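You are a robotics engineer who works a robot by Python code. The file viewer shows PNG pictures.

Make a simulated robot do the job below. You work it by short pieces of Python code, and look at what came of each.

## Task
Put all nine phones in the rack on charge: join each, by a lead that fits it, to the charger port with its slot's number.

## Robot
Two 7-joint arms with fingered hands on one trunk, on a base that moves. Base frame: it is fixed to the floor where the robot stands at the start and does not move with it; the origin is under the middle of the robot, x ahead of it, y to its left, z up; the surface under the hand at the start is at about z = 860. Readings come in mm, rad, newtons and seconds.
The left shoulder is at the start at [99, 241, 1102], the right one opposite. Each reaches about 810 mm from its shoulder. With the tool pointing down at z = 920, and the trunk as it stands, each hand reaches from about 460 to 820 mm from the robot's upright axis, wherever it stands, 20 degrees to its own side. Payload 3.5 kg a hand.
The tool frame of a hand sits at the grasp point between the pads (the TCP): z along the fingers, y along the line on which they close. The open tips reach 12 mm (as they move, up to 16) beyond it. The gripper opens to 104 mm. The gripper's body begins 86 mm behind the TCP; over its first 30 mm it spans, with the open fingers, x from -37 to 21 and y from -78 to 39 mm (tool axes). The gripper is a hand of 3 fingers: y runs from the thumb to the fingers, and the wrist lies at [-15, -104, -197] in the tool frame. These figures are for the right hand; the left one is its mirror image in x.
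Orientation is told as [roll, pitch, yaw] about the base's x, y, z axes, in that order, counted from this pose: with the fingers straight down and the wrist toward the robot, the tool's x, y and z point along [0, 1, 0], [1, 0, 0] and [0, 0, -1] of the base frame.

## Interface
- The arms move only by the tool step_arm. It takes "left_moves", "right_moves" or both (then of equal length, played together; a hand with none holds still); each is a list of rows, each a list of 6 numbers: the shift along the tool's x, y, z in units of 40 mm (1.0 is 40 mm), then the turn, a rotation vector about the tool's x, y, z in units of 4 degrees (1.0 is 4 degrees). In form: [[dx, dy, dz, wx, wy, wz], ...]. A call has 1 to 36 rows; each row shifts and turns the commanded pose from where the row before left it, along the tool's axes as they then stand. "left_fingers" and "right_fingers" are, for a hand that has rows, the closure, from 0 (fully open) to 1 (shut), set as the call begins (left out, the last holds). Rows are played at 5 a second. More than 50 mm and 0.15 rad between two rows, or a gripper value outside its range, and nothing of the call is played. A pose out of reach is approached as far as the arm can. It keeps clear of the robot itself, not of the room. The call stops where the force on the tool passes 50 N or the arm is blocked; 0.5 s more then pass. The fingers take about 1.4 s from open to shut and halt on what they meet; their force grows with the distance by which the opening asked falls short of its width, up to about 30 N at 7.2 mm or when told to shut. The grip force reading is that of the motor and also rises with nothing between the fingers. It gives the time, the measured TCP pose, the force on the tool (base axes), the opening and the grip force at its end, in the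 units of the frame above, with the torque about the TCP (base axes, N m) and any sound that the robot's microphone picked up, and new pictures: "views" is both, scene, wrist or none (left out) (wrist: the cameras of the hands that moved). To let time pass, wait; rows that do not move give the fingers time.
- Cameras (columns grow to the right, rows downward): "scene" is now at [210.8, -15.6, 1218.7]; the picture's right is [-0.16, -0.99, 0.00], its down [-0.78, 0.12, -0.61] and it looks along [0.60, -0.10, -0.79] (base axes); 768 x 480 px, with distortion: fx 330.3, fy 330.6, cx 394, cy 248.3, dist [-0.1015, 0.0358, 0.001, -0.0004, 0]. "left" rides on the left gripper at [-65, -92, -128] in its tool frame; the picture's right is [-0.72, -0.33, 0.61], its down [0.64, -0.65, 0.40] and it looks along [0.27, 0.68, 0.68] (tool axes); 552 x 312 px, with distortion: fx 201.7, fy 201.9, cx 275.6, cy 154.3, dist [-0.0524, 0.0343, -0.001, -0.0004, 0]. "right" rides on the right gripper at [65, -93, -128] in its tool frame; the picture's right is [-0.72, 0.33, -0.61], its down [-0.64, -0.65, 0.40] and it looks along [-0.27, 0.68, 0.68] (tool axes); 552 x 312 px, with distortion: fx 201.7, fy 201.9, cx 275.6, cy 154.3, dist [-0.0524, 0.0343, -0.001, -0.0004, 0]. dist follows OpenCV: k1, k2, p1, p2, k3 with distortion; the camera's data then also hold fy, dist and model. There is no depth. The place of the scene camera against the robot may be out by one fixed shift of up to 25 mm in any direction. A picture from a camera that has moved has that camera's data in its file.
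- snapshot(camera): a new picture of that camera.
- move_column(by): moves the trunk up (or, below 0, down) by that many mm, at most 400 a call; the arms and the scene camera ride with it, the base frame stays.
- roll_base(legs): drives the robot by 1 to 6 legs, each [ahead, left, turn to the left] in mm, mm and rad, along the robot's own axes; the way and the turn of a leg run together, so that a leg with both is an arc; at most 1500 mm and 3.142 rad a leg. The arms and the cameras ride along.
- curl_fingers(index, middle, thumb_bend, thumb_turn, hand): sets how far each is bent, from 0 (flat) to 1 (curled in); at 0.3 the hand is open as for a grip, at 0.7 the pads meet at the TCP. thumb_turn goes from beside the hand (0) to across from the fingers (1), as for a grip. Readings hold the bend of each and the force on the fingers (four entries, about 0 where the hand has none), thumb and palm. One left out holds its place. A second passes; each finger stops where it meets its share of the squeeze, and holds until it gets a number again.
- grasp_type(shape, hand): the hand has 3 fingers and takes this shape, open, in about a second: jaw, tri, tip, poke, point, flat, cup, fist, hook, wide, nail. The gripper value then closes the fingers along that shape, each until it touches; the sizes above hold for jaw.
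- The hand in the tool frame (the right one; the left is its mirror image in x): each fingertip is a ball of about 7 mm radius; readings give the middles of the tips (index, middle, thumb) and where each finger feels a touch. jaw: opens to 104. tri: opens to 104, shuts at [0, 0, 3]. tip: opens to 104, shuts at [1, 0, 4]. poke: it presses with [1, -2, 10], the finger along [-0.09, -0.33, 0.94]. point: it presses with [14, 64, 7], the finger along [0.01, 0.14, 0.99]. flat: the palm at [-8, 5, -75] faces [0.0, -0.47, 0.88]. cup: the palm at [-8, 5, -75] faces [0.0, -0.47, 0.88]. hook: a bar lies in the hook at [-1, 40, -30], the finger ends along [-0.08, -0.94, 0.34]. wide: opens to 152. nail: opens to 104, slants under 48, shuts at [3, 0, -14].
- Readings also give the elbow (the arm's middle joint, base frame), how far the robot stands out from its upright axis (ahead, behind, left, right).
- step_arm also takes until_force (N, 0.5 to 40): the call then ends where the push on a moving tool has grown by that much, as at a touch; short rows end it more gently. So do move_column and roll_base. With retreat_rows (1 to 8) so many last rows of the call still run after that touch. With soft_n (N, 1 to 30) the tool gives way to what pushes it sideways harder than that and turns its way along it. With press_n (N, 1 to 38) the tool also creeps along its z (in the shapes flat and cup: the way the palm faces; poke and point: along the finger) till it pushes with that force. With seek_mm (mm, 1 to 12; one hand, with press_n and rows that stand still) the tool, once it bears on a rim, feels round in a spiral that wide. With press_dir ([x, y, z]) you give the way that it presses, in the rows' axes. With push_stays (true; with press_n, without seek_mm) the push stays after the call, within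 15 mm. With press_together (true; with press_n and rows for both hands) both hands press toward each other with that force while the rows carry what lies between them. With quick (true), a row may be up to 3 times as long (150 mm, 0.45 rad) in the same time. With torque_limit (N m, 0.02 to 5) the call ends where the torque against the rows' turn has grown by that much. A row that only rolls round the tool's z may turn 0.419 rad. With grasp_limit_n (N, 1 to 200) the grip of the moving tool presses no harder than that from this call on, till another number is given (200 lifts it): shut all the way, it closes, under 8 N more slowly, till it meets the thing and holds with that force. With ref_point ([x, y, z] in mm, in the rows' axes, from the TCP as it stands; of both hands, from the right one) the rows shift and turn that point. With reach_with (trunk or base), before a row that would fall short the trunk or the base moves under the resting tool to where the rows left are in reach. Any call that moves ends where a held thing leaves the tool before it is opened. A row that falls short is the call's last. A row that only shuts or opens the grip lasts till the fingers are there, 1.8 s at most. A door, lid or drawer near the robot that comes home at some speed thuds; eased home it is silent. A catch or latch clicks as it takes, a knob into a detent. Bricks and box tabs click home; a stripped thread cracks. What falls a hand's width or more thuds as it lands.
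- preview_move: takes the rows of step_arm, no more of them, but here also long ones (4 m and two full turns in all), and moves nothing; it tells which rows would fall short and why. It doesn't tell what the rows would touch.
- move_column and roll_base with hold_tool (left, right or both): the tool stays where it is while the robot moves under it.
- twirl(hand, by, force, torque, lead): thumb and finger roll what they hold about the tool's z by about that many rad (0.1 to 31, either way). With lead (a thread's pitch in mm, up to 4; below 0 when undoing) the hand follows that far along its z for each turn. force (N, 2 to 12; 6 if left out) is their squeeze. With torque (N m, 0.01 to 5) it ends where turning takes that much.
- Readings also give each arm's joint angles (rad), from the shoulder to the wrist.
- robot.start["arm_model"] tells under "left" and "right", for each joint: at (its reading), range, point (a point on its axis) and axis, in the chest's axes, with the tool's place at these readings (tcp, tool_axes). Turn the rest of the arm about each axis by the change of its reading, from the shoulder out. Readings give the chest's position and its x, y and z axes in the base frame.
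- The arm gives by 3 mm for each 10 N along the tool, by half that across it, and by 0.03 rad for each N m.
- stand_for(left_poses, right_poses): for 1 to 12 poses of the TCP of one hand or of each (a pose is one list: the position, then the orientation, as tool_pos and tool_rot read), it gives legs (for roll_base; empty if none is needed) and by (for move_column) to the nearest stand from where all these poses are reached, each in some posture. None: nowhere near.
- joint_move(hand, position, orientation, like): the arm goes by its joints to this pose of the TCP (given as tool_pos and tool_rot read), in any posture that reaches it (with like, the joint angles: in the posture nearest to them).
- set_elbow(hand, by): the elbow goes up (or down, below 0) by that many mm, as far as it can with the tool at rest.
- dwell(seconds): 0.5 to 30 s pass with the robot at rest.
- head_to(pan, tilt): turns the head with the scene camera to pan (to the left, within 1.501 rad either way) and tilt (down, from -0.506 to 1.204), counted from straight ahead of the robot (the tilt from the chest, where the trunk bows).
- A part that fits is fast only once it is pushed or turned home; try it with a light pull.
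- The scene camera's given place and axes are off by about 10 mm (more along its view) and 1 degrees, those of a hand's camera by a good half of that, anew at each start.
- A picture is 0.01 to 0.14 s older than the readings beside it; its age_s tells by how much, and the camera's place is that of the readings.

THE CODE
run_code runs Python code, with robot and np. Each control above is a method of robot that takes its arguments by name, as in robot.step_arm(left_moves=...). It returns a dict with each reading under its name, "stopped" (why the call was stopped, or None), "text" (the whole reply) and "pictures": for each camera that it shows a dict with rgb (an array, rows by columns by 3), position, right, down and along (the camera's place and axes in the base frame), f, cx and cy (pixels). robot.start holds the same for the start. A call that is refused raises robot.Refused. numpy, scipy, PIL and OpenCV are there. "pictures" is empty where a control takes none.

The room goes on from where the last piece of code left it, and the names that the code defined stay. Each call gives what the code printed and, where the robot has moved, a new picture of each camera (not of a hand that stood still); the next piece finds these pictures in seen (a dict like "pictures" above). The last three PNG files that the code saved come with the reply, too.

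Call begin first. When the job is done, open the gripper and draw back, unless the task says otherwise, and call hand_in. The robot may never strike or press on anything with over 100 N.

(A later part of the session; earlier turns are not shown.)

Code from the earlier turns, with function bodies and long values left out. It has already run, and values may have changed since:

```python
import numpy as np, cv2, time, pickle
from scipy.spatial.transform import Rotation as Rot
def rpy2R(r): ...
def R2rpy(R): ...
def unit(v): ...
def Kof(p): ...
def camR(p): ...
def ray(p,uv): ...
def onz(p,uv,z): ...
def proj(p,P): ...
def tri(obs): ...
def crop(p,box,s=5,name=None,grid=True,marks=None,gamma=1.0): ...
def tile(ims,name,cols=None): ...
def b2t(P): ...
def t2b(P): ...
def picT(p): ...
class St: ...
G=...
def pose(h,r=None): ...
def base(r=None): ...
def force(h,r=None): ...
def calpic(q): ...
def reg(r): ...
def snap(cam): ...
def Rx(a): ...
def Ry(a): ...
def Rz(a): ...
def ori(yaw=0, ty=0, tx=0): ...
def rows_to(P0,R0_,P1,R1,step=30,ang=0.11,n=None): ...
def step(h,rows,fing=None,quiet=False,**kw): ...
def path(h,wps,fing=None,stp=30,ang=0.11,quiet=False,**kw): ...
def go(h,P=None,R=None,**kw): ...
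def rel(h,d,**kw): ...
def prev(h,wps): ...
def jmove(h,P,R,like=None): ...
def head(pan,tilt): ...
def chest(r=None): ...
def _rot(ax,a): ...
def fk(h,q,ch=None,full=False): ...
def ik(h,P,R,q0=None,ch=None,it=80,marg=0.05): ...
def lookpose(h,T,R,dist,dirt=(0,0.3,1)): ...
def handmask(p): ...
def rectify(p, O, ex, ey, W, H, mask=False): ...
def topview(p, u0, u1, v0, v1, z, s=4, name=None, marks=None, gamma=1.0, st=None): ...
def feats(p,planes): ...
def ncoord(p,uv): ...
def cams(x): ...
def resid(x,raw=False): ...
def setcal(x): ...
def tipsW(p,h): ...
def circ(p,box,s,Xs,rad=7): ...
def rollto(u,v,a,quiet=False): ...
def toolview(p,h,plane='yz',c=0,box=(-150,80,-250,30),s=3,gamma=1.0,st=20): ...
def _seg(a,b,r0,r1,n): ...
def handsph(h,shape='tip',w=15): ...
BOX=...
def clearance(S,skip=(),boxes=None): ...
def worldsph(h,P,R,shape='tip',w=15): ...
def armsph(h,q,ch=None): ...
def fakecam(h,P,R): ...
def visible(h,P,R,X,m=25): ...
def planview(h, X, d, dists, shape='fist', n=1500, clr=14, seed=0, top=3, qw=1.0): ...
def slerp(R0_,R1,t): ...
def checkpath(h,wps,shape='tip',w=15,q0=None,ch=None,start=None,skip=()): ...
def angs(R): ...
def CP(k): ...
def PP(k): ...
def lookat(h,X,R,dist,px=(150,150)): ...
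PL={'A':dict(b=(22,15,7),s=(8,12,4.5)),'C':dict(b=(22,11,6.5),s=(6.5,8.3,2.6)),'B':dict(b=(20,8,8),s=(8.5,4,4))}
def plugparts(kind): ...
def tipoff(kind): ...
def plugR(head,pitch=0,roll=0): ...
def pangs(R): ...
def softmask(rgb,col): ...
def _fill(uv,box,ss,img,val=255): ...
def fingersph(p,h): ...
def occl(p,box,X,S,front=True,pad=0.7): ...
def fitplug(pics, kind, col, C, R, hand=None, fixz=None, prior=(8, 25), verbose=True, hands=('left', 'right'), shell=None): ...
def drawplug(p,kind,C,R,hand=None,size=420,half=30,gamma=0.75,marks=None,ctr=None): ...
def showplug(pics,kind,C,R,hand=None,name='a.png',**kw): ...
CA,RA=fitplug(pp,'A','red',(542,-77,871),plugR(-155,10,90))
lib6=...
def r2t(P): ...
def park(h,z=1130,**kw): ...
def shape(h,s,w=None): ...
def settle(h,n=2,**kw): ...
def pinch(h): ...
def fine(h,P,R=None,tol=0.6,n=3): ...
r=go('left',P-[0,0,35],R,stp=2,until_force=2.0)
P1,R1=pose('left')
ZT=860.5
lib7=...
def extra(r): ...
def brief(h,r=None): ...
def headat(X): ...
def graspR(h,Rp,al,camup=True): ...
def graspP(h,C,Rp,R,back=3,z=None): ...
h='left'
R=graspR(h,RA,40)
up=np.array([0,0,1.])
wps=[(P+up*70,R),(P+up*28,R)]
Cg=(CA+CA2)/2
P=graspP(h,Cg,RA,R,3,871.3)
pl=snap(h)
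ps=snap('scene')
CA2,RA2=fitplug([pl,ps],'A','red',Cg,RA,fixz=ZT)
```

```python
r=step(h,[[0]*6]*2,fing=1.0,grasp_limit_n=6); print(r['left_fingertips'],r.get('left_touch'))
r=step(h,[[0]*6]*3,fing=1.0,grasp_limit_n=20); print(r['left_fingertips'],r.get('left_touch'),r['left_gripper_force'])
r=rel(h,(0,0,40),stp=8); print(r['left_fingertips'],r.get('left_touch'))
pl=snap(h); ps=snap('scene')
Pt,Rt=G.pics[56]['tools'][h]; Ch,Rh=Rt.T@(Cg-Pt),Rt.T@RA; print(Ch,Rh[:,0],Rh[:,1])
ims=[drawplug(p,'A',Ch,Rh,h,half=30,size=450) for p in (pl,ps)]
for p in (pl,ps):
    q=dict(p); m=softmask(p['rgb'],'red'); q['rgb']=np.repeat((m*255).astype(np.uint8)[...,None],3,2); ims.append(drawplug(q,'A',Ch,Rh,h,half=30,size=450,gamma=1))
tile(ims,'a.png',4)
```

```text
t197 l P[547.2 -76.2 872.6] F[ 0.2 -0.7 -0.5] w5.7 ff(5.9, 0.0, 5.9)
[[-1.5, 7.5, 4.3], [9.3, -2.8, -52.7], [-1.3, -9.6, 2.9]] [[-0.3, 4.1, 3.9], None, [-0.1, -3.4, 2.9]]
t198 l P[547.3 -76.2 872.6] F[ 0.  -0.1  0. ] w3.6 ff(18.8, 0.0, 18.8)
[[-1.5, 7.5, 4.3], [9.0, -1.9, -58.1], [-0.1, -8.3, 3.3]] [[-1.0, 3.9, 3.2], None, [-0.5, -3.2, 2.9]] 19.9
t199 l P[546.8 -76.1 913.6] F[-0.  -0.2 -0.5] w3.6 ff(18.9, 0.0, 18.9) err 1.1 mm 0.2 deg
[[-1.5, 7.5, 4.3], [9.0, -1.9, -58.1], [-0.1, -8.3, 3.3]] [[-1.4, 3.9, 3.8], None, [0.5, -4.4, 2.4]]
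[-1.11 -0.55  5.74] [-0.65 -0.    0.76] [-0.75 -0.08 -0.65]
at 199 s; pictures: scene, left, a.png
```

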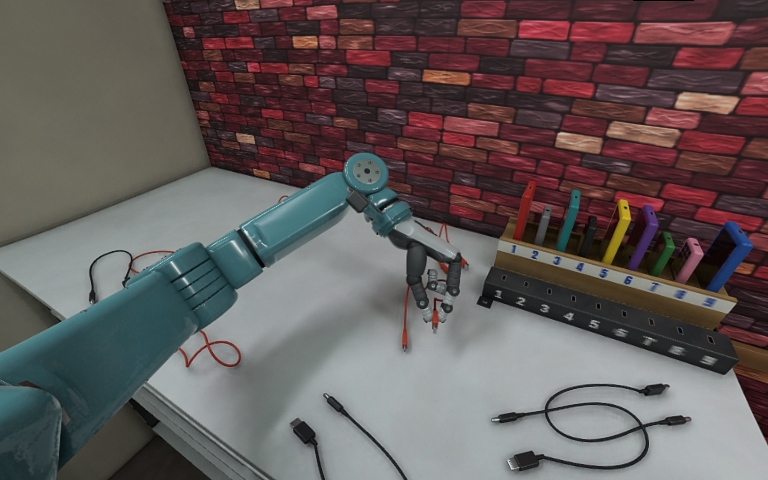

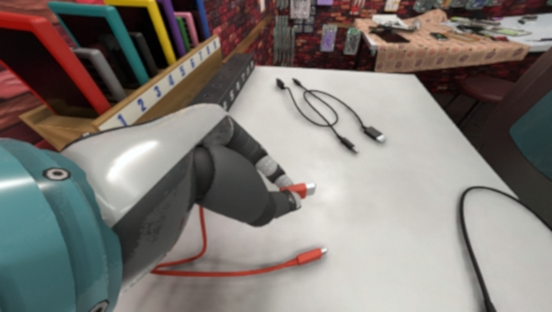

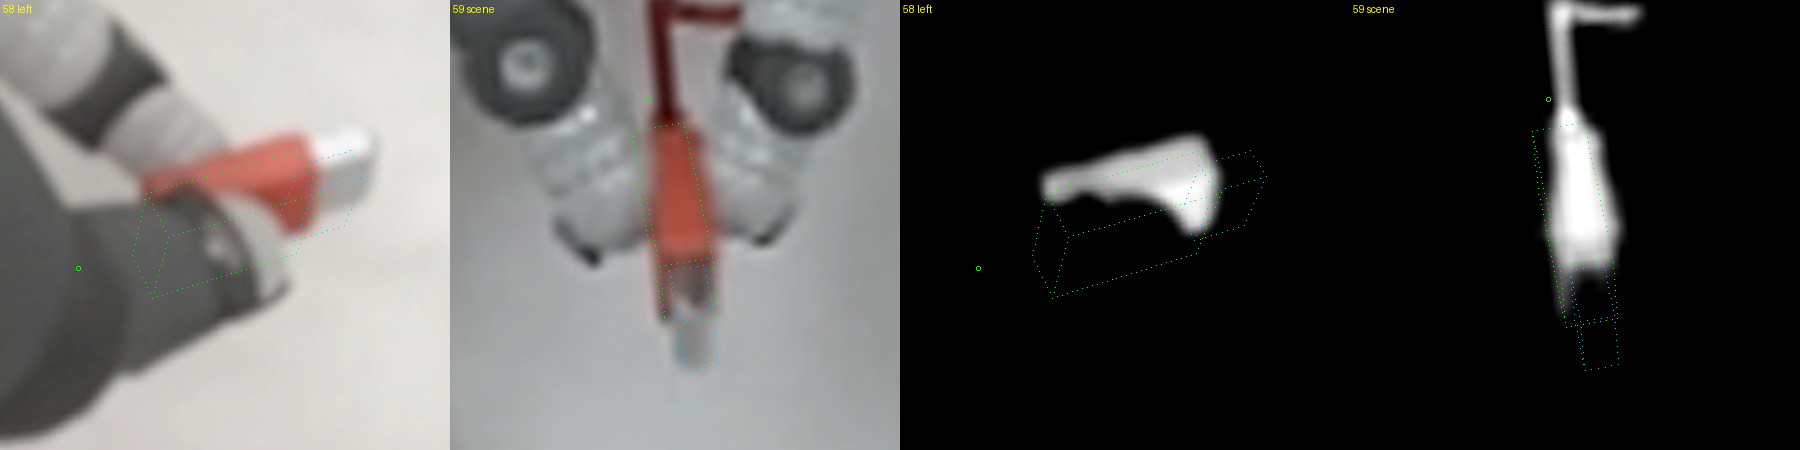

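```python
lib5b=r'''
def softmask(rgb,col):
    a=rgb.astype(np.float32)
    if col=='red':
        f=a[...,0]-(a[...,1]+a[...,2])/2; bg=np.clip(np.percentile(f,35),-10,18)+3; ref=max(np.percentile(f,99.5)*0.8,50)
        return np.clip((f-bg)/(ref-bg),0,1)
    g=a.mean(2); top=np.percentile(g,85); hi=top*0.62; lo=top*0.36
    return np.clip((hi-g)/(hi-lo),0,1)
def fitplug(pics,kind,col,C,R,hand=None,fixz=None,prior=(8,20),verbose=True,hands=('left','right'),shift=0.8,sigs=(2.5,1.2,0.4)):
    body,rel_,sh,_=plugparts(kind); C=np.array(C,float); D=[]
    def W(p,C,R):
        if hand is None: return C,R
        P,Rt=p['tools'][hand]; return P+Rt@C,Rt@R
    for p in pics:
        Cw,Rw=W(p,C,R); pts=Cw+np.r_[body,rel_,sh]@Rw.T; uv=proj(p,pts); sc=np.linalg.norm(proj(p,Cw+p['right'])-proj(p,Cw)); m=6*sc+3; H,Wd=p['rgb'].shape[:2]
        box=np.array([max(0,uv[:,0].min()-m),max(0,uv[:,1].min()-m),min(Wd,uv[:,0].max()+m),min(H,uv[:,1].max()+m)]).astype(int)
        if box[2]-box[0]<5 or box[3]-box[1]<5: continue
        mk=softmask(p['rgb'][box[1]:box[3],box[0]:box[2]],col); wt=np.ones_like(mk)
        for h in hands:
            if np.linalg.norm(p['tools'][h][0]-Cw)<200: wt[occl(p,box,Cw,fingersph(p,h),front=(col=='red'),pad=1.0)]=0
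        if col=='red': wt[mk>0.6]=1
        D.append((p,box,mk,wt,sc))
    def par(x): return C+x[:3],R@Rot.from_rotvec(np.radians(x[3:6])).as_matrix()
    def one(k,x,sig):
        p,box,mk,wt,sc=D[k]; Cw,Rw=W(p,*par(x)); ss=4; img=np.zeros(((box[3]-box[1])*ss,(box[2]-box[0])*ss),np.uint8); o=x[6+2*k:8+2*k]*sc
        _fill(proj(p,Cw+body@Rw.T)+o,box,ss,img); _fill(proj(p,Cw+rel_@Rw.T)+o,box,ss,img)
        if ((p['position']-Cw)@Rw[:,0])>PL[kind]['b'][0]/2 and col=='red': _fill(proj(p,Cw+sh@Rw.T)+o,box,ss,img,0)
        im=cv2.resize(img.astype(np.float32)/255,(box[2]-box[0],box[3]-box[1]),interpolation=cv2.INTER_AREA)
        im=cv2.GaussianBlur(im,(0,0),(1.0 if col=='red' else 0.5) if p['cam']=='scene' else 0.9); e=(im-mk)*wt
        if sig>0: e=cv2.GaussianBlur(e,(0,0),sig*sc)
        return e.ravel()/np.sqrt(sc)
    def res(x,sig):
        out=[one(k,x,sig) for k in range(len(D))]+[x[:3]/prior[0]*0.7,x[3:6]/prior[1]*0.7,x[6:]/shift*0.7]
        if fixz is not None:
            C2,R2=par(x); out.append([((C2+np.r_[body,sh]@R2.T)[:,2].min()-fixz)*1.0])
        return np.concatenate(out)
    N=6+2*len(D); x=np.zeros(N); stp=np.r_[.3,.3,.3,3,2,2.,[.3]*(N-6)]; I=np.eye(N)
    for sig in sigs:
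        lam=0.1; r0=res(x,sig)
        for it in range(10):
            J=np.array([(res(x+I[i]*stp[i],sig)-res(x-I[i]*stp[i],sig))/2 for i in range(N)]).T; Hh=J.T@J; g=J.T@r0; ok=False
            for k in range(5):
                dx=-np.linalg.solve(Hh+lam*np.diag(np.diag(Hh)),g); r1=res(x+dx*stp,sig)
                if r1@r1<r0@r0: x=x+dx*stp; r0=r1; lam/=4; ok=True; break
                lam*=5
            if not ok or np.abs(dx).max()<0.1: break
    C2,R2=par(x); G.cost=float(r0@r0); G.shift={D[k][0]['id']:x[6+2*k:8+2*k]*D[k][4] for k in range(len(D))}
    if verbose: print('fit',kind,np.round(C2,1),'angs' if hand is None else 'axis',pangs(R2).round(1) if hand is None else (R2[:,0].round(3).tolist(),R2[:,1].round(2).tolist()),'cost %.1f'%G.cost,'sh',x[6:].round(1))
    return C2,R2
def shifted(p):
    o=getattr(G,'shift',{}).get(p['id'])
    if o is None: return p
    q=dict(p); q['cx']=p['cx']+o[0]; q['cy']=p['cy']+o[1]; return q
def showplug(pics,kind,C,R,hand=None,name='a.png',**kw):
    tile([drawplug(shifted(p),kind,C,R,hand,**kw) for p in pics],name,min(len(pics),4))
'''
open('lib5b.py','w').write(lib5b); exec(lib5b)
Ch,Rh=fitplug([pl,ps],'A','red',Ch,Rh,hand=h)
# plug pointing down, its wide side along u, hand leaning to the robot
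def toolfor(Rh,wdir):
    a=np.array([0,0,-1.]); w=unit(wdir); return np.c_[a,w,np.cross(a,w)]@Rh.T
for w in ((1,0,0),(-1,0,0)): print(w,angs(toolfor(Rh,w)))
wps=[((520,-90,1050),None),((430,-170,1160),ori(-70,-20))]
print(checkpath(h,wps)); path(h,wps,stp=20)
headat(pose(h)[0]); ps=snap('scene'); pl=snap(h)
Ch,Rh=fitplug([pl,ps],'A','red',Ch,Rh,hand=h); showplug([pl,ps],'A',Ch,Rh,h,half=30,size=500)
```

```text
fit A [-4.   0.4  5.7] axis ([-0.755, 0.1, 0.648], [-0.65, -0.01, -0.76]) cost 41.6 sh [ 0.2  0.2  0.2 -0.4]
(1, 0, 0) [83.95 49.03  8.81]
(-1, 0, 0) [-96.05  49.03   8.81]
{'hand': (75.8, 'table', 28), 'arm': (95.3, 'table', 6), 'err': np.float64(0.0), 'jump': np.float64(0.07), 'q': array([ 1.85,  0.51, -0.79,  1.73,  2.  , -1.66,  0.33])}
t203 l P[ 433.  -169.3 1159.8] F[ 0.  -0.1  0. ] w3.6 ff(18.8, 0.1, 18.9) err 3.1 mm 0.6 deg
fit A [-3.6 -0.3  3.6] axis ([-0.596, 0.091, 0.798], [-0.8, -0.06, -0.59]) cost 101.3 sh [ 1.2  0.7  1.  -0.6]
at 206 s; pictures: scene, left, a.png
```

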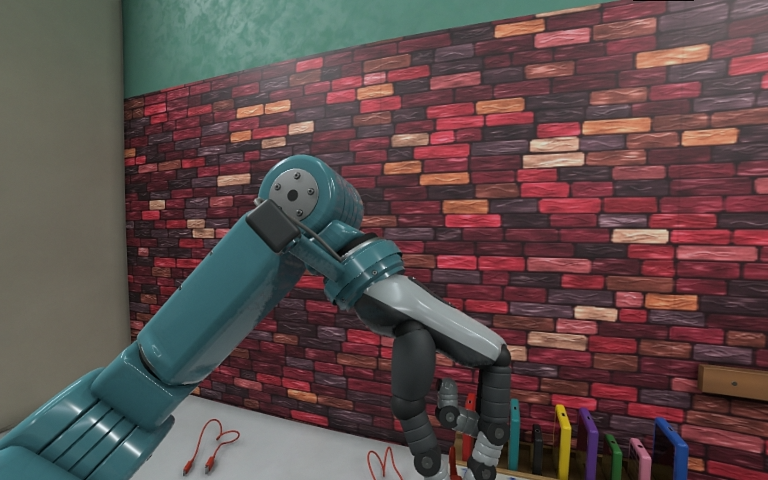

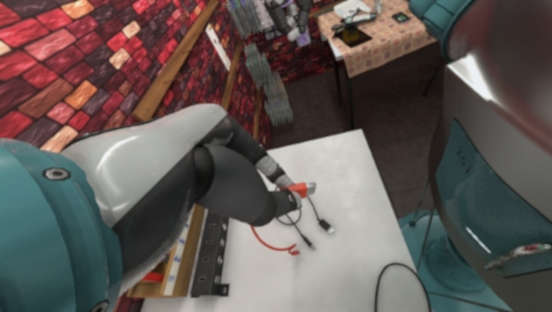

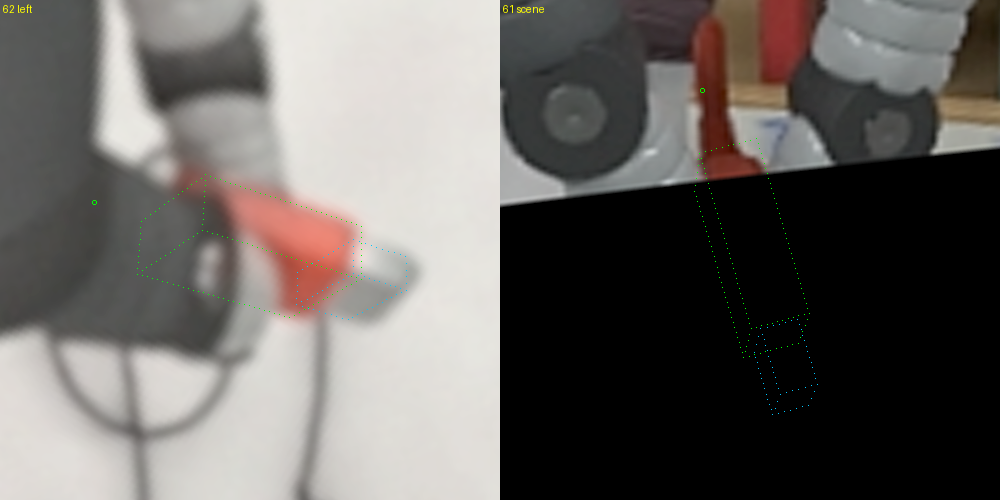

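```python
lib8=r'''
def headat(X):
    Pc,Rc=chest(); b=base(); d=Rz(-np.degrees(b[2]))@(np.array(X,float)-(Pc+Rc@[110,0,150]))
    pan=np.arctan2(d[1],d[0]); tilt=np.arctan2(-d[2],np.hypot(d[0],d[1]))-(np.arcsin(-Rc[2,0])-0.223)*np.cos(pan)
    head(np.clip(pan,-1.5,1.5),np.clip(tilt,-0.5,1.2))
def toolfor(Rh,wdir):
    a=np.array([0,0,-1.]); w=unit(wdir); return np.c_[a,w,np.cross(a,w)]@Rh.T
def tiph(kind,Ch,Rh): return Ch+Rh[:,0]*tipoff(kind)
'''
open('lib8.py','w').write(lib8); exec(lib8)
hp=[]
for P,R in [((400,-170,1110),ori(-70,-20)),((400,-170,1110),ori(-15,10)),((400,-170,1110),ori(-50,30))]:
    c=checkpath(h,[(P,R)]); print(c['err'],c['hand'])
    go(h,P,R,stp=20); headat(pose(h)[0]); hp.append(snap('scene'))
pl=snap(h)
Ch,Rh=fitplug(hp+[pl],'A','red',np.array([-4,0.4,5.7]),Rh,hand=h); showplug(hp+[pl],'A',Ch,Rh,h,half=28,size=420)
```

```text
0.0 (249.9, 'table', 28)
t208 l P[ 398.8 -171.6 1110.9] F[-0.1 -0.   0.9] w3.6 ff(18.7, 0.0, 18.7) err 2.2 mm 0.2 deg
0.0 (248.5, 'table', 28)
t212 l P[ 400.8 -169.  1109.9] F[ 0.6 -0.2 -0.7] w3.6 ff(18.7, 0.1, 18.8) err 1.3 mm 0.4 deg
0.0 (247.3, 'table', 28)
t216 l P[ 401.1 -171.  1110.5] F[-0.6 -0.4  0.2] w3.6 ff(18.8, 0.1, 18.9) err 1.6 mm 0.4 deg
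fit A [-2.6 -1.3  5.3] axis ([-0.734, -0.024, 0.678], [-0.68, -0.08, -0.73]) cost 118.3 sh [ 0.4 -0.1 -0.1 -1.2 -0.9 -0.1  1.  -0.4]
at 219 s; pictures: scene, left, a.png
```

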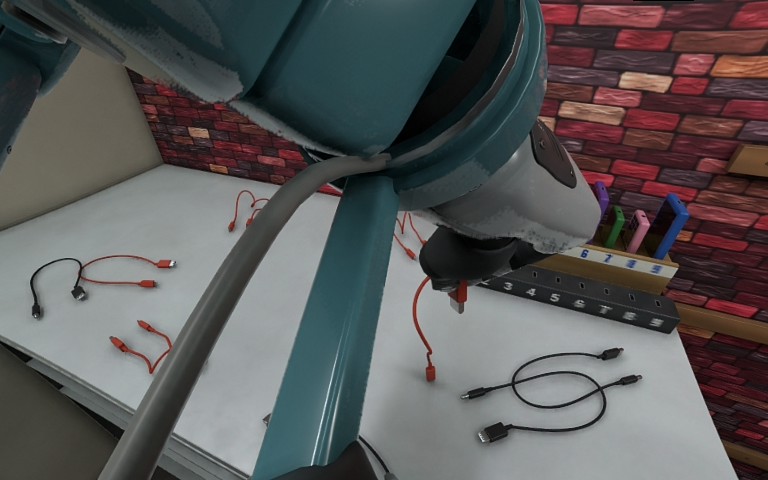

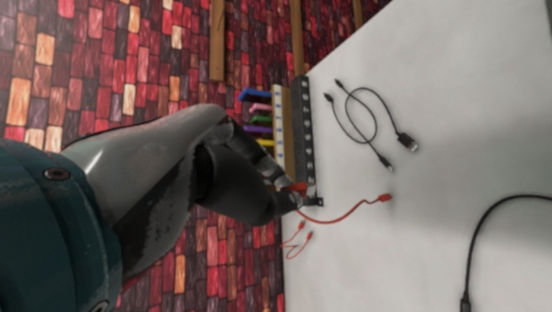

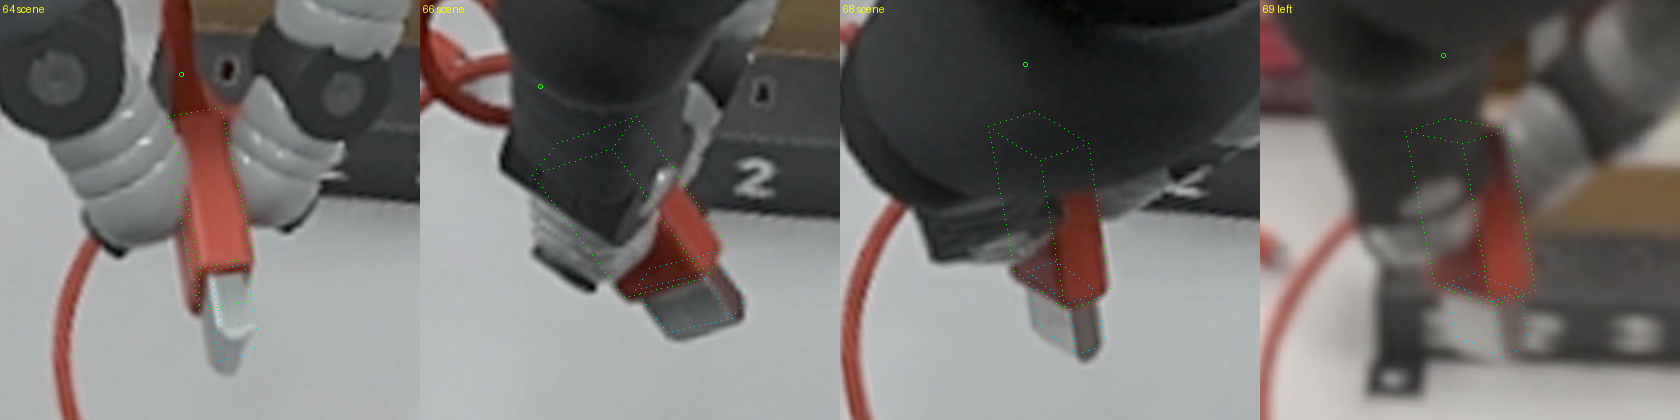

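```python
lib9=r'''
def chestat(u,v,a,dz=0):
    t=np.interp(1106+dz,[927,986,1045,1106,1207,1307],[160.6,131.6,104,79.5,46.5,21.3]); pit=np.interp(1106+dz,[927,986,1045,1106,1207,1307],[26.4,21.4,16.9,12.8,7.3,3.5])
    Rb=Rz(np.degrees(a)); return Rb@[t,0,1106+dz]+[u,v,0],Rb@Ry(pit)
def inspose(kind,Ch,Rh,port,hgt,wdir):
    R=toolfor(Rh,wdir); return port+[0,0,hgt]-R@tiph(kind,Ch,Rh),R
'''
open('lib9.py','w').write(lib9); exec(lib9)
go(h,(520,-120,1170),ori(-60,0),stp=20)
P9,R9=inspose('A',Ch,Rh,CP(9),15,(-1,0,0)); print(P9,angs(R9))
Pa,Ra=pose(h)
for v in (-300,-350,-400):
  for a in (0,-0.3):
    ch=chestat(25,v,a); q,e=ik(h,np.array([600,-170,1190.]),ori(-75,0),None,ch)
    print(v,a,round(e),checkpath(h,[((610,-250,1050),ori(-85,25)),((640,-400,970),R9),(P9,R9)],q0=q,ch=ch,start=(np.array([600,-170,1190.]),ori(-75,0))))
```

```text
t225 l P[ 520.2 -118.7 1169.2] F[-0.8  0.2  0.1] w3.6 ff(18.7, 0.0, 18.6) err 1.5 mm 0.5 deg
[ 698.07 -449.83  935.97] [-84.19  47.25  -2.05]
-300 0 0 {'hand': (35.4, 'charger', 28), 'arm': (163.3, 'table', 6), 'err': np.float64(0.1), 'jump': np.float64(0.15), 'q': array([ 1.69, -0.06, -1.5 ,  1.12,  0.86, -0.72, -0.34])}
-300 -0.3 0 {'hand': (35.4, 'charger', 28), 'arm': (147.9, 'table', 6), 'err': np.float64(0.0), 'jump': np.float64(0.13), 'q': array([ 1.63,  0.45, -1.41,  1.61,  0.67, -0.93, -0.11])}
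-350 0 0 {'hand': (35.4, 'charger', 28), 'arm': (152.3, 'table', 6), 'err': np.float64(0.1), 'jump': np.float64(0.16), 'q': array([ 1.65,  0.11, -1.44,  1.31,  0.84, -0.76, -0.36])}
-350 -0.3 0 {'hand': (35.4, 'charger', 28), 'arm': (140.7, 'table', 6), 'err': np.float64(0.0), 'jump': np.float64(0.14), 'q': array([ 1.58,  0.61, -1.36,  1.74,  0.69, -0.93, -0.16])}
-400 0 0 {'hand': (35.4, 'charger', 28), 'arm': (141.5, 'table', 6), 'err': np.float64(0.1), 'jump': np.float64(0.18), 'q': array([ 1.61,  0.26, -1.38,  1.45,  0.86, -0.78, -0.42])}
-400 -0.3 0 {'hand': (35.4, 'charger', 28), 'arm': (138.1, 'table', 6), 'err': np.float64(0.0), 'jump': np.float64(0.15), 'q': array([ 1.54,  0.76, -1.32,  1.85,  0.73, -0.9 , -0.22])}
at 226 s; pictures: scene, left
```

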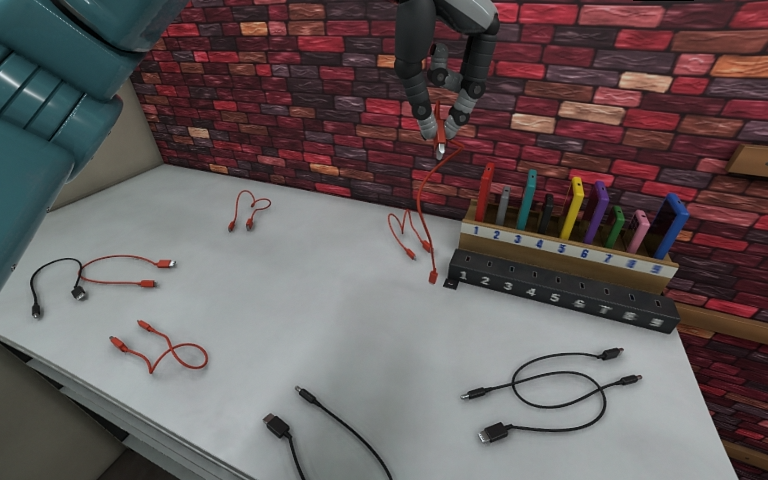

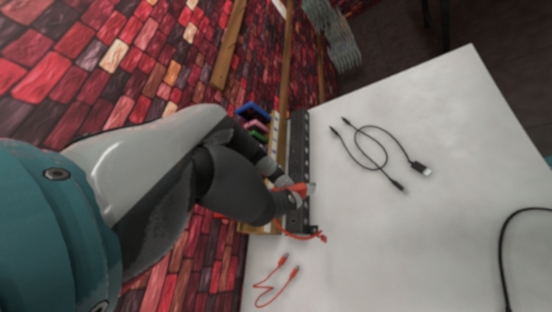

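```python
def seenpics():
    reg(dict(pictures=seen)); return G.last
L=seenpics(); print(tri([(L['scene'],(433,277)),(L['left'],(322,238))]))
rollto(25,-370,0)
headat((650,-330,900))
wps=[((510,-150,1150),ori(-60,0)),((540,-230,1040),ori(-60,10))]
print(checkpath(h,wps)); path(h,wps,stp=15)
```

```text
(array([ 617.78, -104.4 ,  909.36]), [array([ 0.6, -0.2]), array([0.3, 0.4])])
base [  26.4  -370.11   -0.01] None
{'hand': (179.0, 'table', 28), 'arm': (208.6, 'table', 3), 'err': np.float64(0.0), 'jump': np.float64(0.08), 'q': array([ 1.87,  0.85, -1.21,  1.97,  1.57, -1.3 ,  0.05])}
t236 l P[ 541.  -229.  1039.7] F[-0.9  0.1 -1.2] w3.6 ff(18.6, 0.0, 18.6) err 1.5 mm 0.3 deg
at 236 s; pictures: scene, right, left
```

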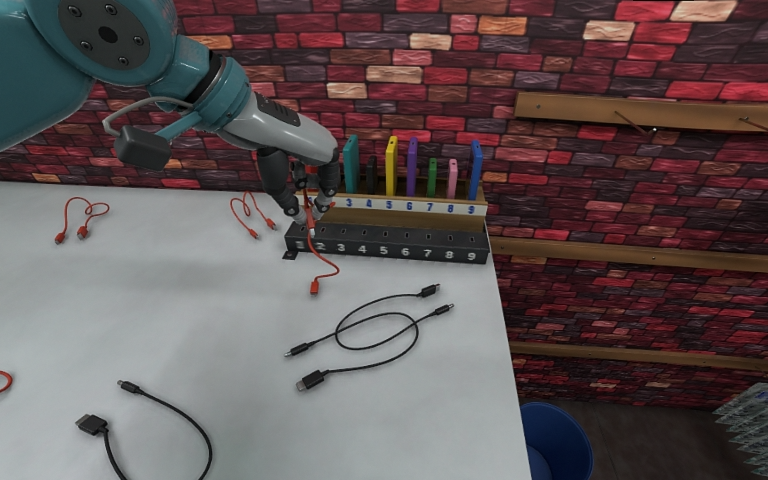

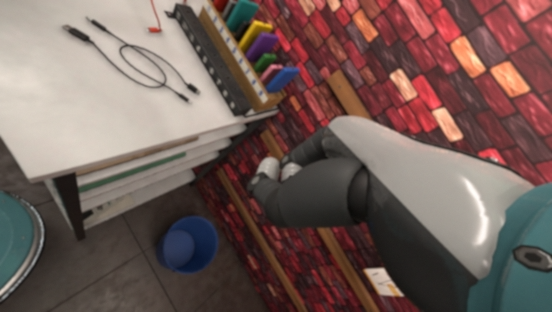

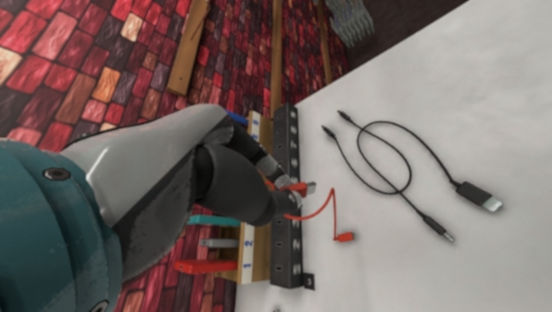

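```python
wps=[((590,-340,980),ori(-75,25)),((660,-430,960),R9),(P9,R9)]
print(checkpath(h,wps)); path(h,wps,stp=15); settle(h)
headat(CP(9)); ps=snap('scene'); pl=snap(h)
def portmarks(k,what='charger'):
    if what=='charger': c=CP(k); return [c+[a*7.4,b*3.6,0] for a in (-1,1) for b in (-1,1)]
    c=PP(k)
    if k in (2,4,7,8): return [c+[3.4*np.cos(t),3.4*np.sin(t),0] for t in np.arange(4)*np.pi/2]
    return [c+[a*5.5,b*2.7,0] for a in (-1,1) for b in (-1,1)]
G.shift={}
showplug([pl,ps],'A',Ch,Rh,h,half=30,size=720,marks=portmarks(9),ctr=CP(9)+[0,0,15],gamma=0.6)
```

```text
{'hand': (35.4, 'charger', 28), 'arm': (160.6, 'table', 6), 'err': np.float64(0.1), 'jump': np.float64(0.13), 'q': array([ 1.67,  0.19, -1.48,  1.38,  0.85, -0.73, -0.33])}
t241 l P[ 697.8 -451.1  937. ] F[-1.2  1.   0.1] w3.6 ff(18.5, 0.0, 18.5) err 1.6 mm 0.3 deg
at 243 s; pictures: scene, left, a.png
```

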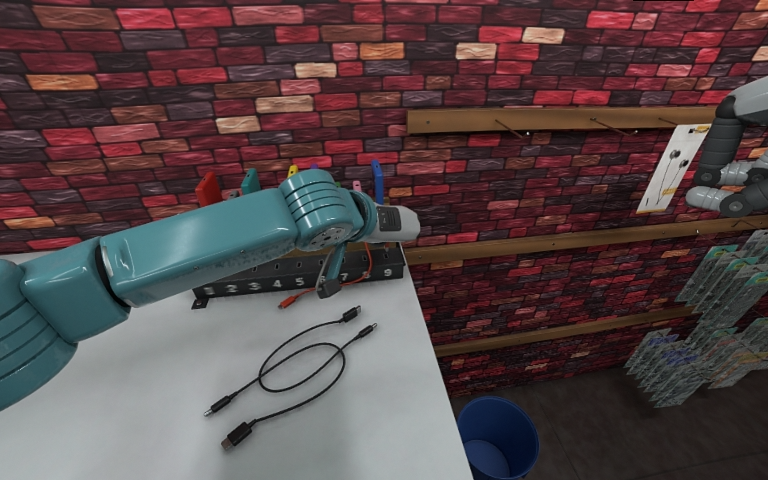

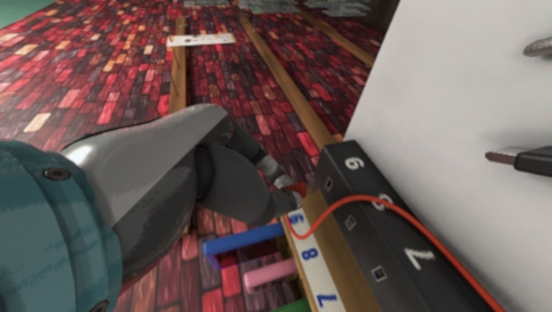

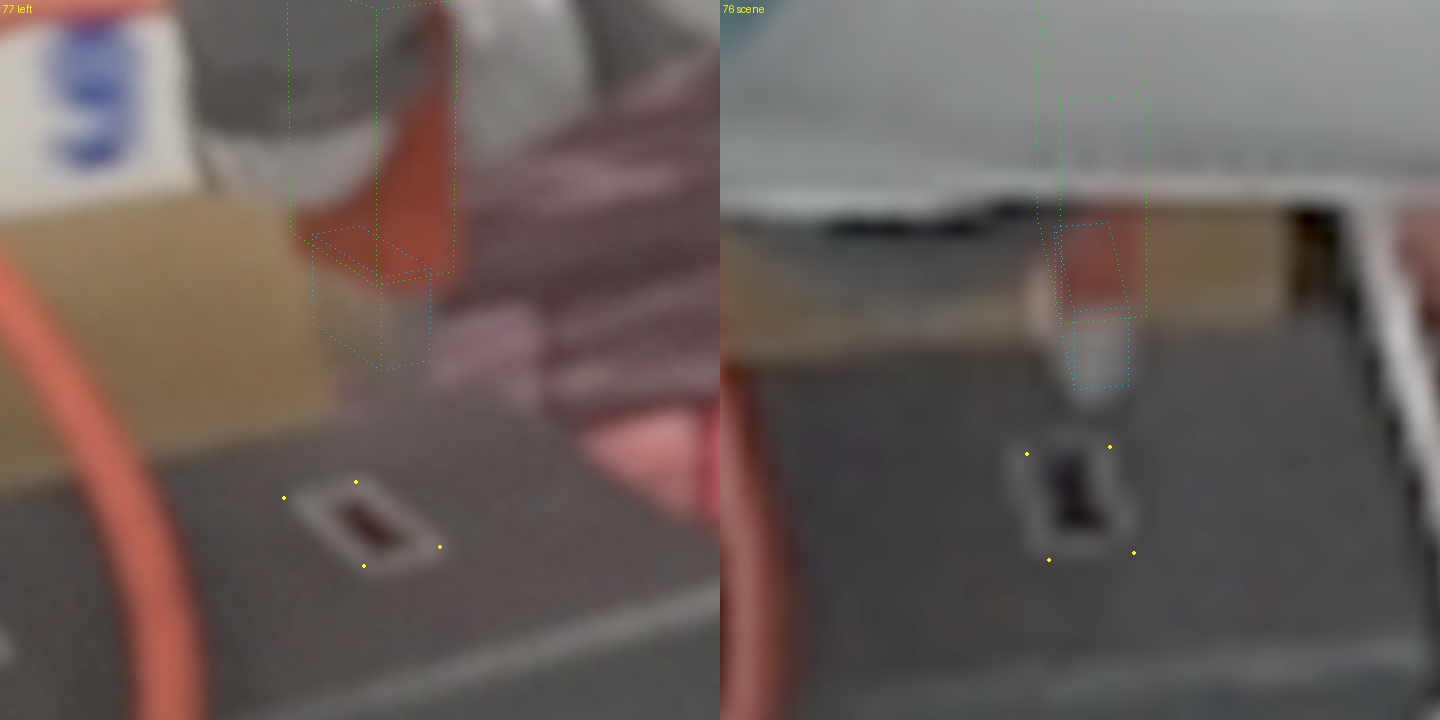

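```python
def tipw(h,kind,Ch,Rh): P,R=pose(h); return P+R@tiph(kind,Ch,Rh)
def mv(h,d,n=1,hold=2,**kw):
    R=pose(h)[1]; row=[float(x) for x in R.T@np.array(d,float)/40/n]+[0,0,0]
    return step(h,[row]*n+[[0]*6]*hold,quiet=True,**kw)
port=CP(9)
for hg in (9,5,3,2):
    e=tipw(h,'A',Ch,Rh)-port; mv(h,[-e[0]*.8,-e[1]*.8,hg-e[2]]); print(tipw(h,'A',Ch,Rh)-port,force(h))
for i in range(4):
    e=tipw(h,'A',Ch,Rh)-port; r=mv(h,[-e[0]*.5,-e[1]*.5,-1.5],hold=3); print(tipw(h,'A',Ch,Rh)-port,force(h),extra(r))
    if force(h)[2]>2: break
ps=snap('scene'); pl=snap(h)
showplug([pl,ps],'A',Ch,Rh,h,half=25,size=600,marks=portmarks(9),ctr=CP(9)+[0,0,10],gamma=0.6)
```

```text
[ 0.11 -0.78  9.03] [-0.26 -0.18  0.  ]
[-0.67  1.28  4.33] [ 0.14  0.25 -0.4 ]
[-0.44  1.56  3.23] [-0.15  0.17 -1.1 ]
[ 0.17 -0.98  2.83] [-0.06 -0.54  0.3 ]
[ 0.01 -1.54  1.83] [-0.39 -0.11  2.1 ]
at 247 s; pictures: scene, left, a.png
```

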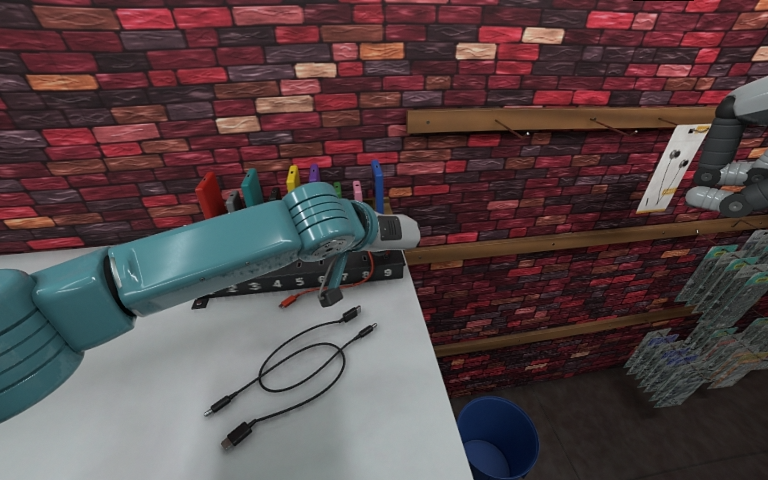

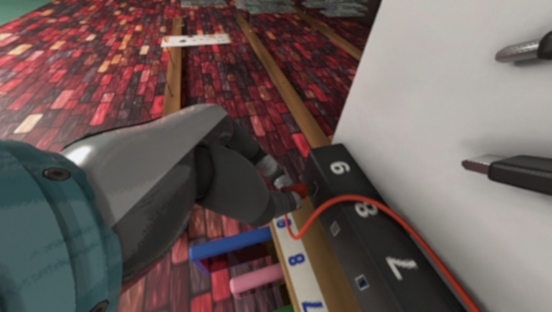

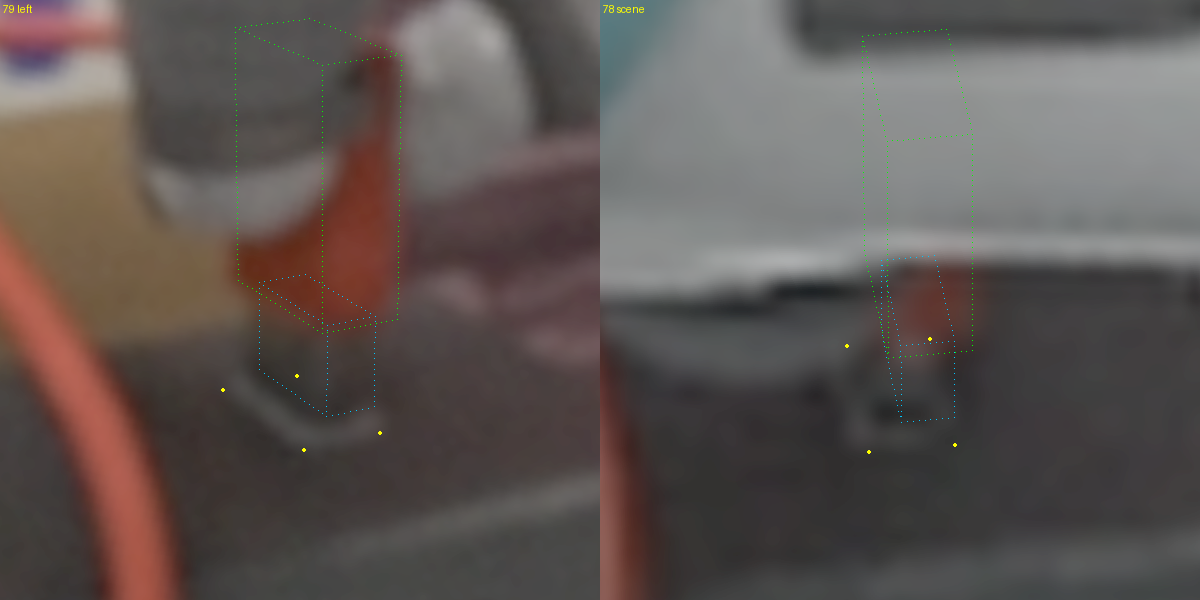

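```python
cum=np.zeros(3)
for d in [(0,0,4),(0,0,0),(0,0.5,0),(0,0.5,0),(0,0.5,0),(0,0,0),(0,-0.5,0),(0,-0.5,0),(0,-0.5,0),(0,0,-0.5),(0,0,-0.5),(0,0,0.5),(0,0,0.5)]:
    mv(h,d); cum+=d; e=tipw(h,'A',Ch,Rh)-port; print(d,e,e-cum,force(h))
```

```text
(0, 0, 4) [-0.08 -0.11  5.23] [-0.08 -0.11  1.23] [ 0.35  0.62 -0.3 ]
(0, 0, 0) [-0.01  0.01  5.13] [-0.01  0.01  1.13] [ 0.45  0.23 -0.6 ]
(0, 0.5, 0) [ 0.02 -0.08  5.13] [ 0.02 -0.58  1.13] [ 0.25 -0.14  0.7 ]
(0, 0.5, 0) [ 1.05 -0.42  5.63] [ 1.05 -1.42  1.63] [-0.16  0.58 -0.6 ]
(0, 0.5, 0) [-0.4   0.32  4.23] [-0.4  -1.18  0.23] [ 0.29  0.81 -0.4 ]
(0, 0, 0) [-0.4   0.32  4.23] [-0.4  -1.18  0.23] [-0.21 -0.37 -0.3 ]
(0, -0.5, 0) [-0.11  1.13  5.43] [-0.11  0.13  1.43] [-0.65 -0.28 -0.6 ]
(0, -0.5, 0) [-0.11  1.13  5.43] [-0.11  0.63  1.43] [ 0.47 -0.18 -1.  ]
(0, -0.5, 0) [ 1.83 -1.34  4.03] [ 1.83 -1.34  0.03] [ 0.36 -0.94 -0.4 ]
(0, 0, -0.5) [ 1.83 -1.34  4.03] [ 1.83 -1.34  0.53] [-0.43  0.81 -1.3 ]
(0, 0, -0.5) [ 1.25 -1.5   3.53] [ 1.25 -1.5   0.53] [-0.55 -0.26 -0.8 ]
(0, 0, 0.5) [ 1.6  -2.03  4.33] [ 1.6  -2.03  0.83] [-0.08  0.29 -0.3 ]
(0, 0, 0.5) [ 1.67 -1.91  4.33] [ 1.67 -1.91  0.33] [-0.79  0.61 -0.3 ]
at 256 s; pictures: scene
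```

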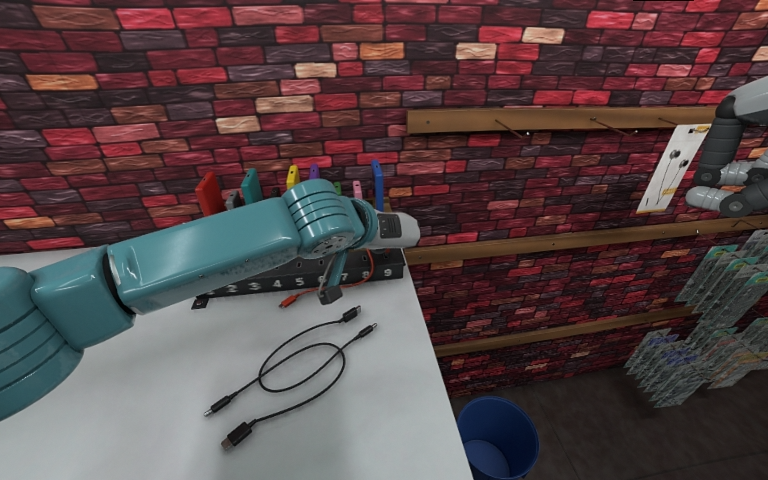

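```python
mv(h,(-0.6,0.9,-1.5)); print(tipw(h,'A',Ch,Rh)-port)
for i in range(6):
    r=mv(h,[0,0,-1.5],hold=4); print(tipw(h,'A',Ch,Rh)-port,force(h),r['left_finger forces'],extra(r))
    if force(h)[2]>4: break
ps=snap('scene'); pl=snap(h)
showplug([pl,ps],'A',Ch,Rh,h,half=25,size=600,marks=portmarks(9),ctr=CP(9)+[0,0,10],gamma=0.6)
```

```text
[ 1.49 -0.73  4.33]
[0.38 0.07 2.13] [-0.24  0.87  1.6 ] [19.0, 0.0, 0.1, 0.0, 18.8, 0.1] 
[ 0.02 -0.13  1.13] [-0.26  0.55  2.  ] [18.9, 0.1, 0.0, 0.0, 19.5, 0.0] 
[-0.49 -0.17  0.63] [-0.29 -0.08  3.4 ] [18.9, 0.0, 0.0, 0.0, 19.6, 0.1] 
[ 0.38 -1.7  -0.37] [-0.13  0.48  4.2 ] [18.9, 0.0, 0.0, 0.0, 19.8, 0.0]
at 261 s; pictures: scene, left, a.png
```

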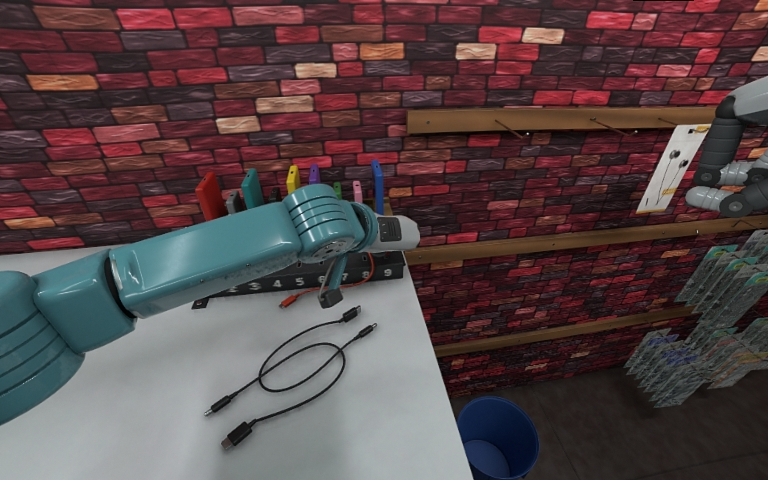

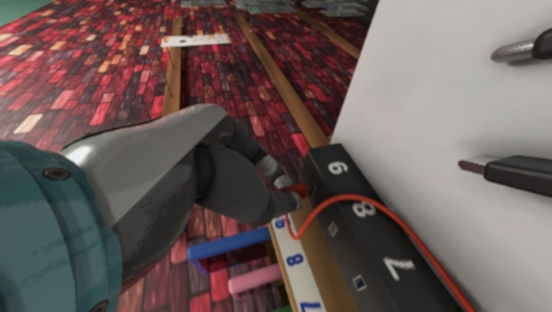

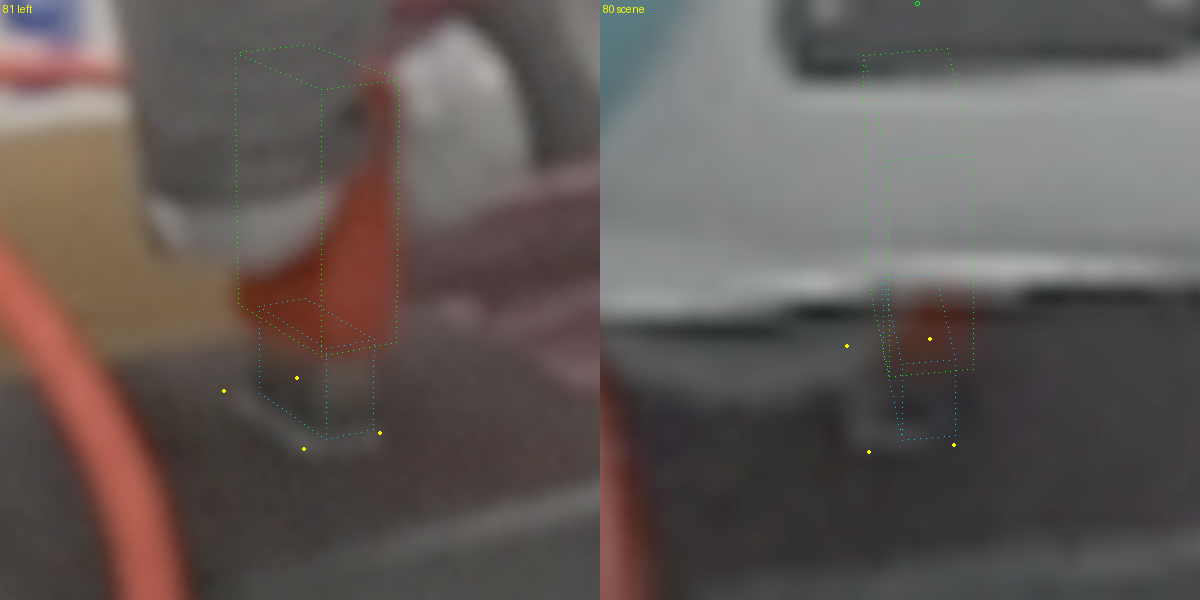

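```python
for i in range(4):
    r=mv(h,[0,0.7,0],hold=4); print(tipw(h,'A',Ch,Rh)-port,force(h),r['left_finger forces'],extra(r))
    if force(h)[2]<1.5: break
ps=snap('scene'); pl=snap(h)
showplug([pl,ps],'A',Ch,Rh,h,half=25,size=600,marks=portmarks(9),ctr=CP(9)+[0,0,10],gamma=0.6)
```

```text
[-0.04 -1.3  -0.27] [ 0.08 -0.29  3.6 ] [19.1, 0.0, 0.0, 0.0, 19.3, 0.0] 
[-0.33  0.56  0.53] [-0.23 -1.41  2.8 ] [19.9, 0.1, 0.1, 0.0, 18.7, 0.1] 
[-0.33  0.56  0.63] [ 0.36 -1.66  3.1 ] [19.9, 0.1, 0.0, 0.0, 18.6, 0.1] 
[-0.09  0.83  0.43] [-0.16 -2.02  5.  ] [20.3, 0.1, 0.0, 0.1, 18.6, 0.0]
at 265 s; pictures: scene, a.png
```

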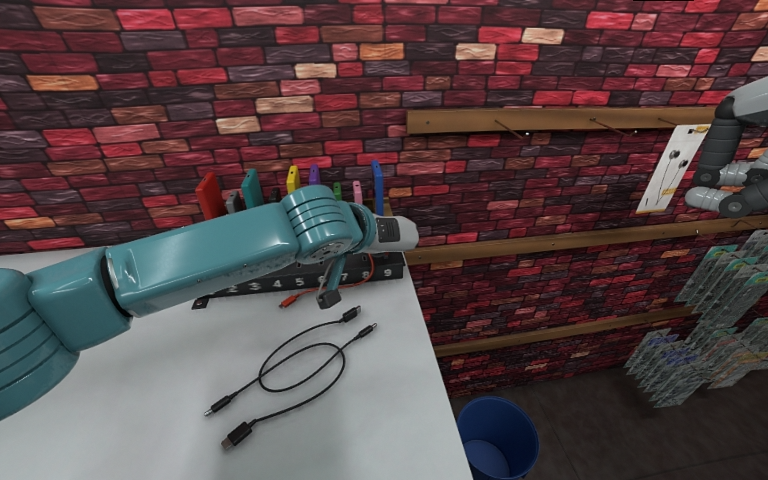

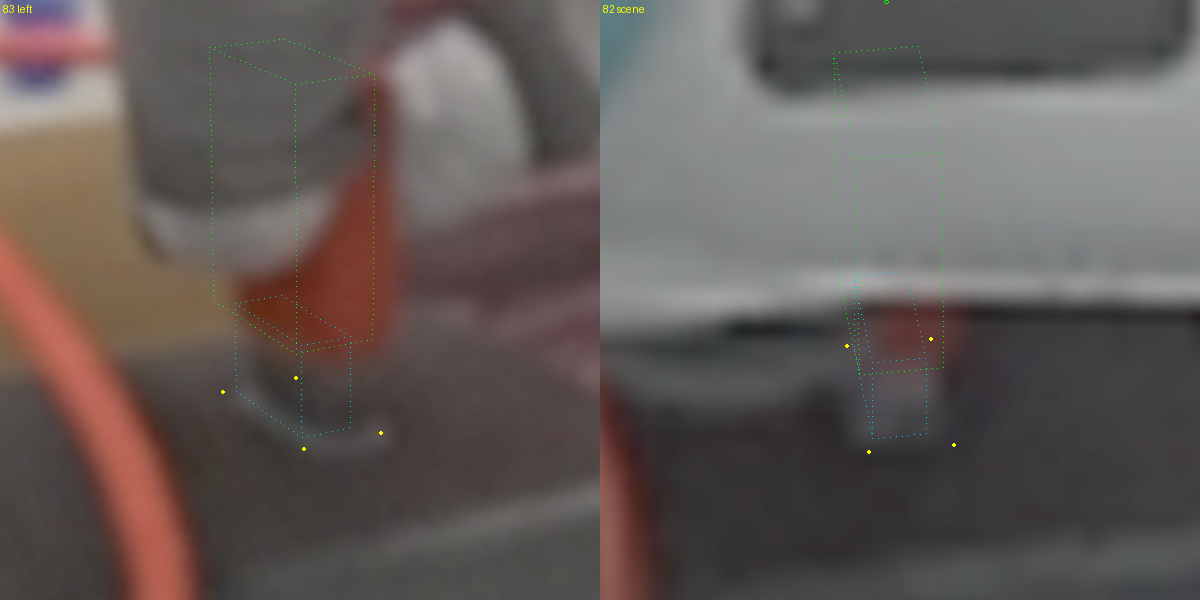

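```python
r=mv(h,[0,-2.1,0],hold=4,fing=1.0,grasp_limit_n=30); print(tipw(h,'A',Ch,Rh)-port,force(h),r['left_finger forces'],extra(r))
for i in range(8):
    r=mv(h,[0,0,-1.5],hold=4); print(tipw(h,'A',Ch,Rh)-port,force(h),r['left_finger forces'],extra(r))
    if force(h)[2]>10: break
ps=snap('scene'); pl=snap(h)
showplug([pl,ps],'A',Ch,Rh,h,half=25,size=600,marks=portmarks(9),ctr=CP(9)+[0,0,10],gamma=0.6)
```

```text
[-0.3   0.27  0.43] [0.34 1.03 4.5 ] [28.3, 0.0, 0.1, 0.1, 28.8, 0.1] 
[-0.3   0.17  0.23] [-0.06  0.6   4.7 ] [28.2, 0.0, 0.1, 0.1, 28.9, 0.0] 
[-0.02 -0.15 -0.66] [0.39 0.11 6.7 ] [28.2, 0.1, 0.0, 0.0, 28.9, 0.0] 
[-0.38 -1.23 -2.36] [1.02 0.08 9.9 ] [28.0, 0.0, 0.0, 0.0, 29.5, 0.0] 
[-0.55 -1.12 -2.56] [ 1.12  0.83 12.2 ] [28.4, 0.1, 0.0, 0.0, 29.9, 0.0]
at 271 s; pictures: scene, a.png
```

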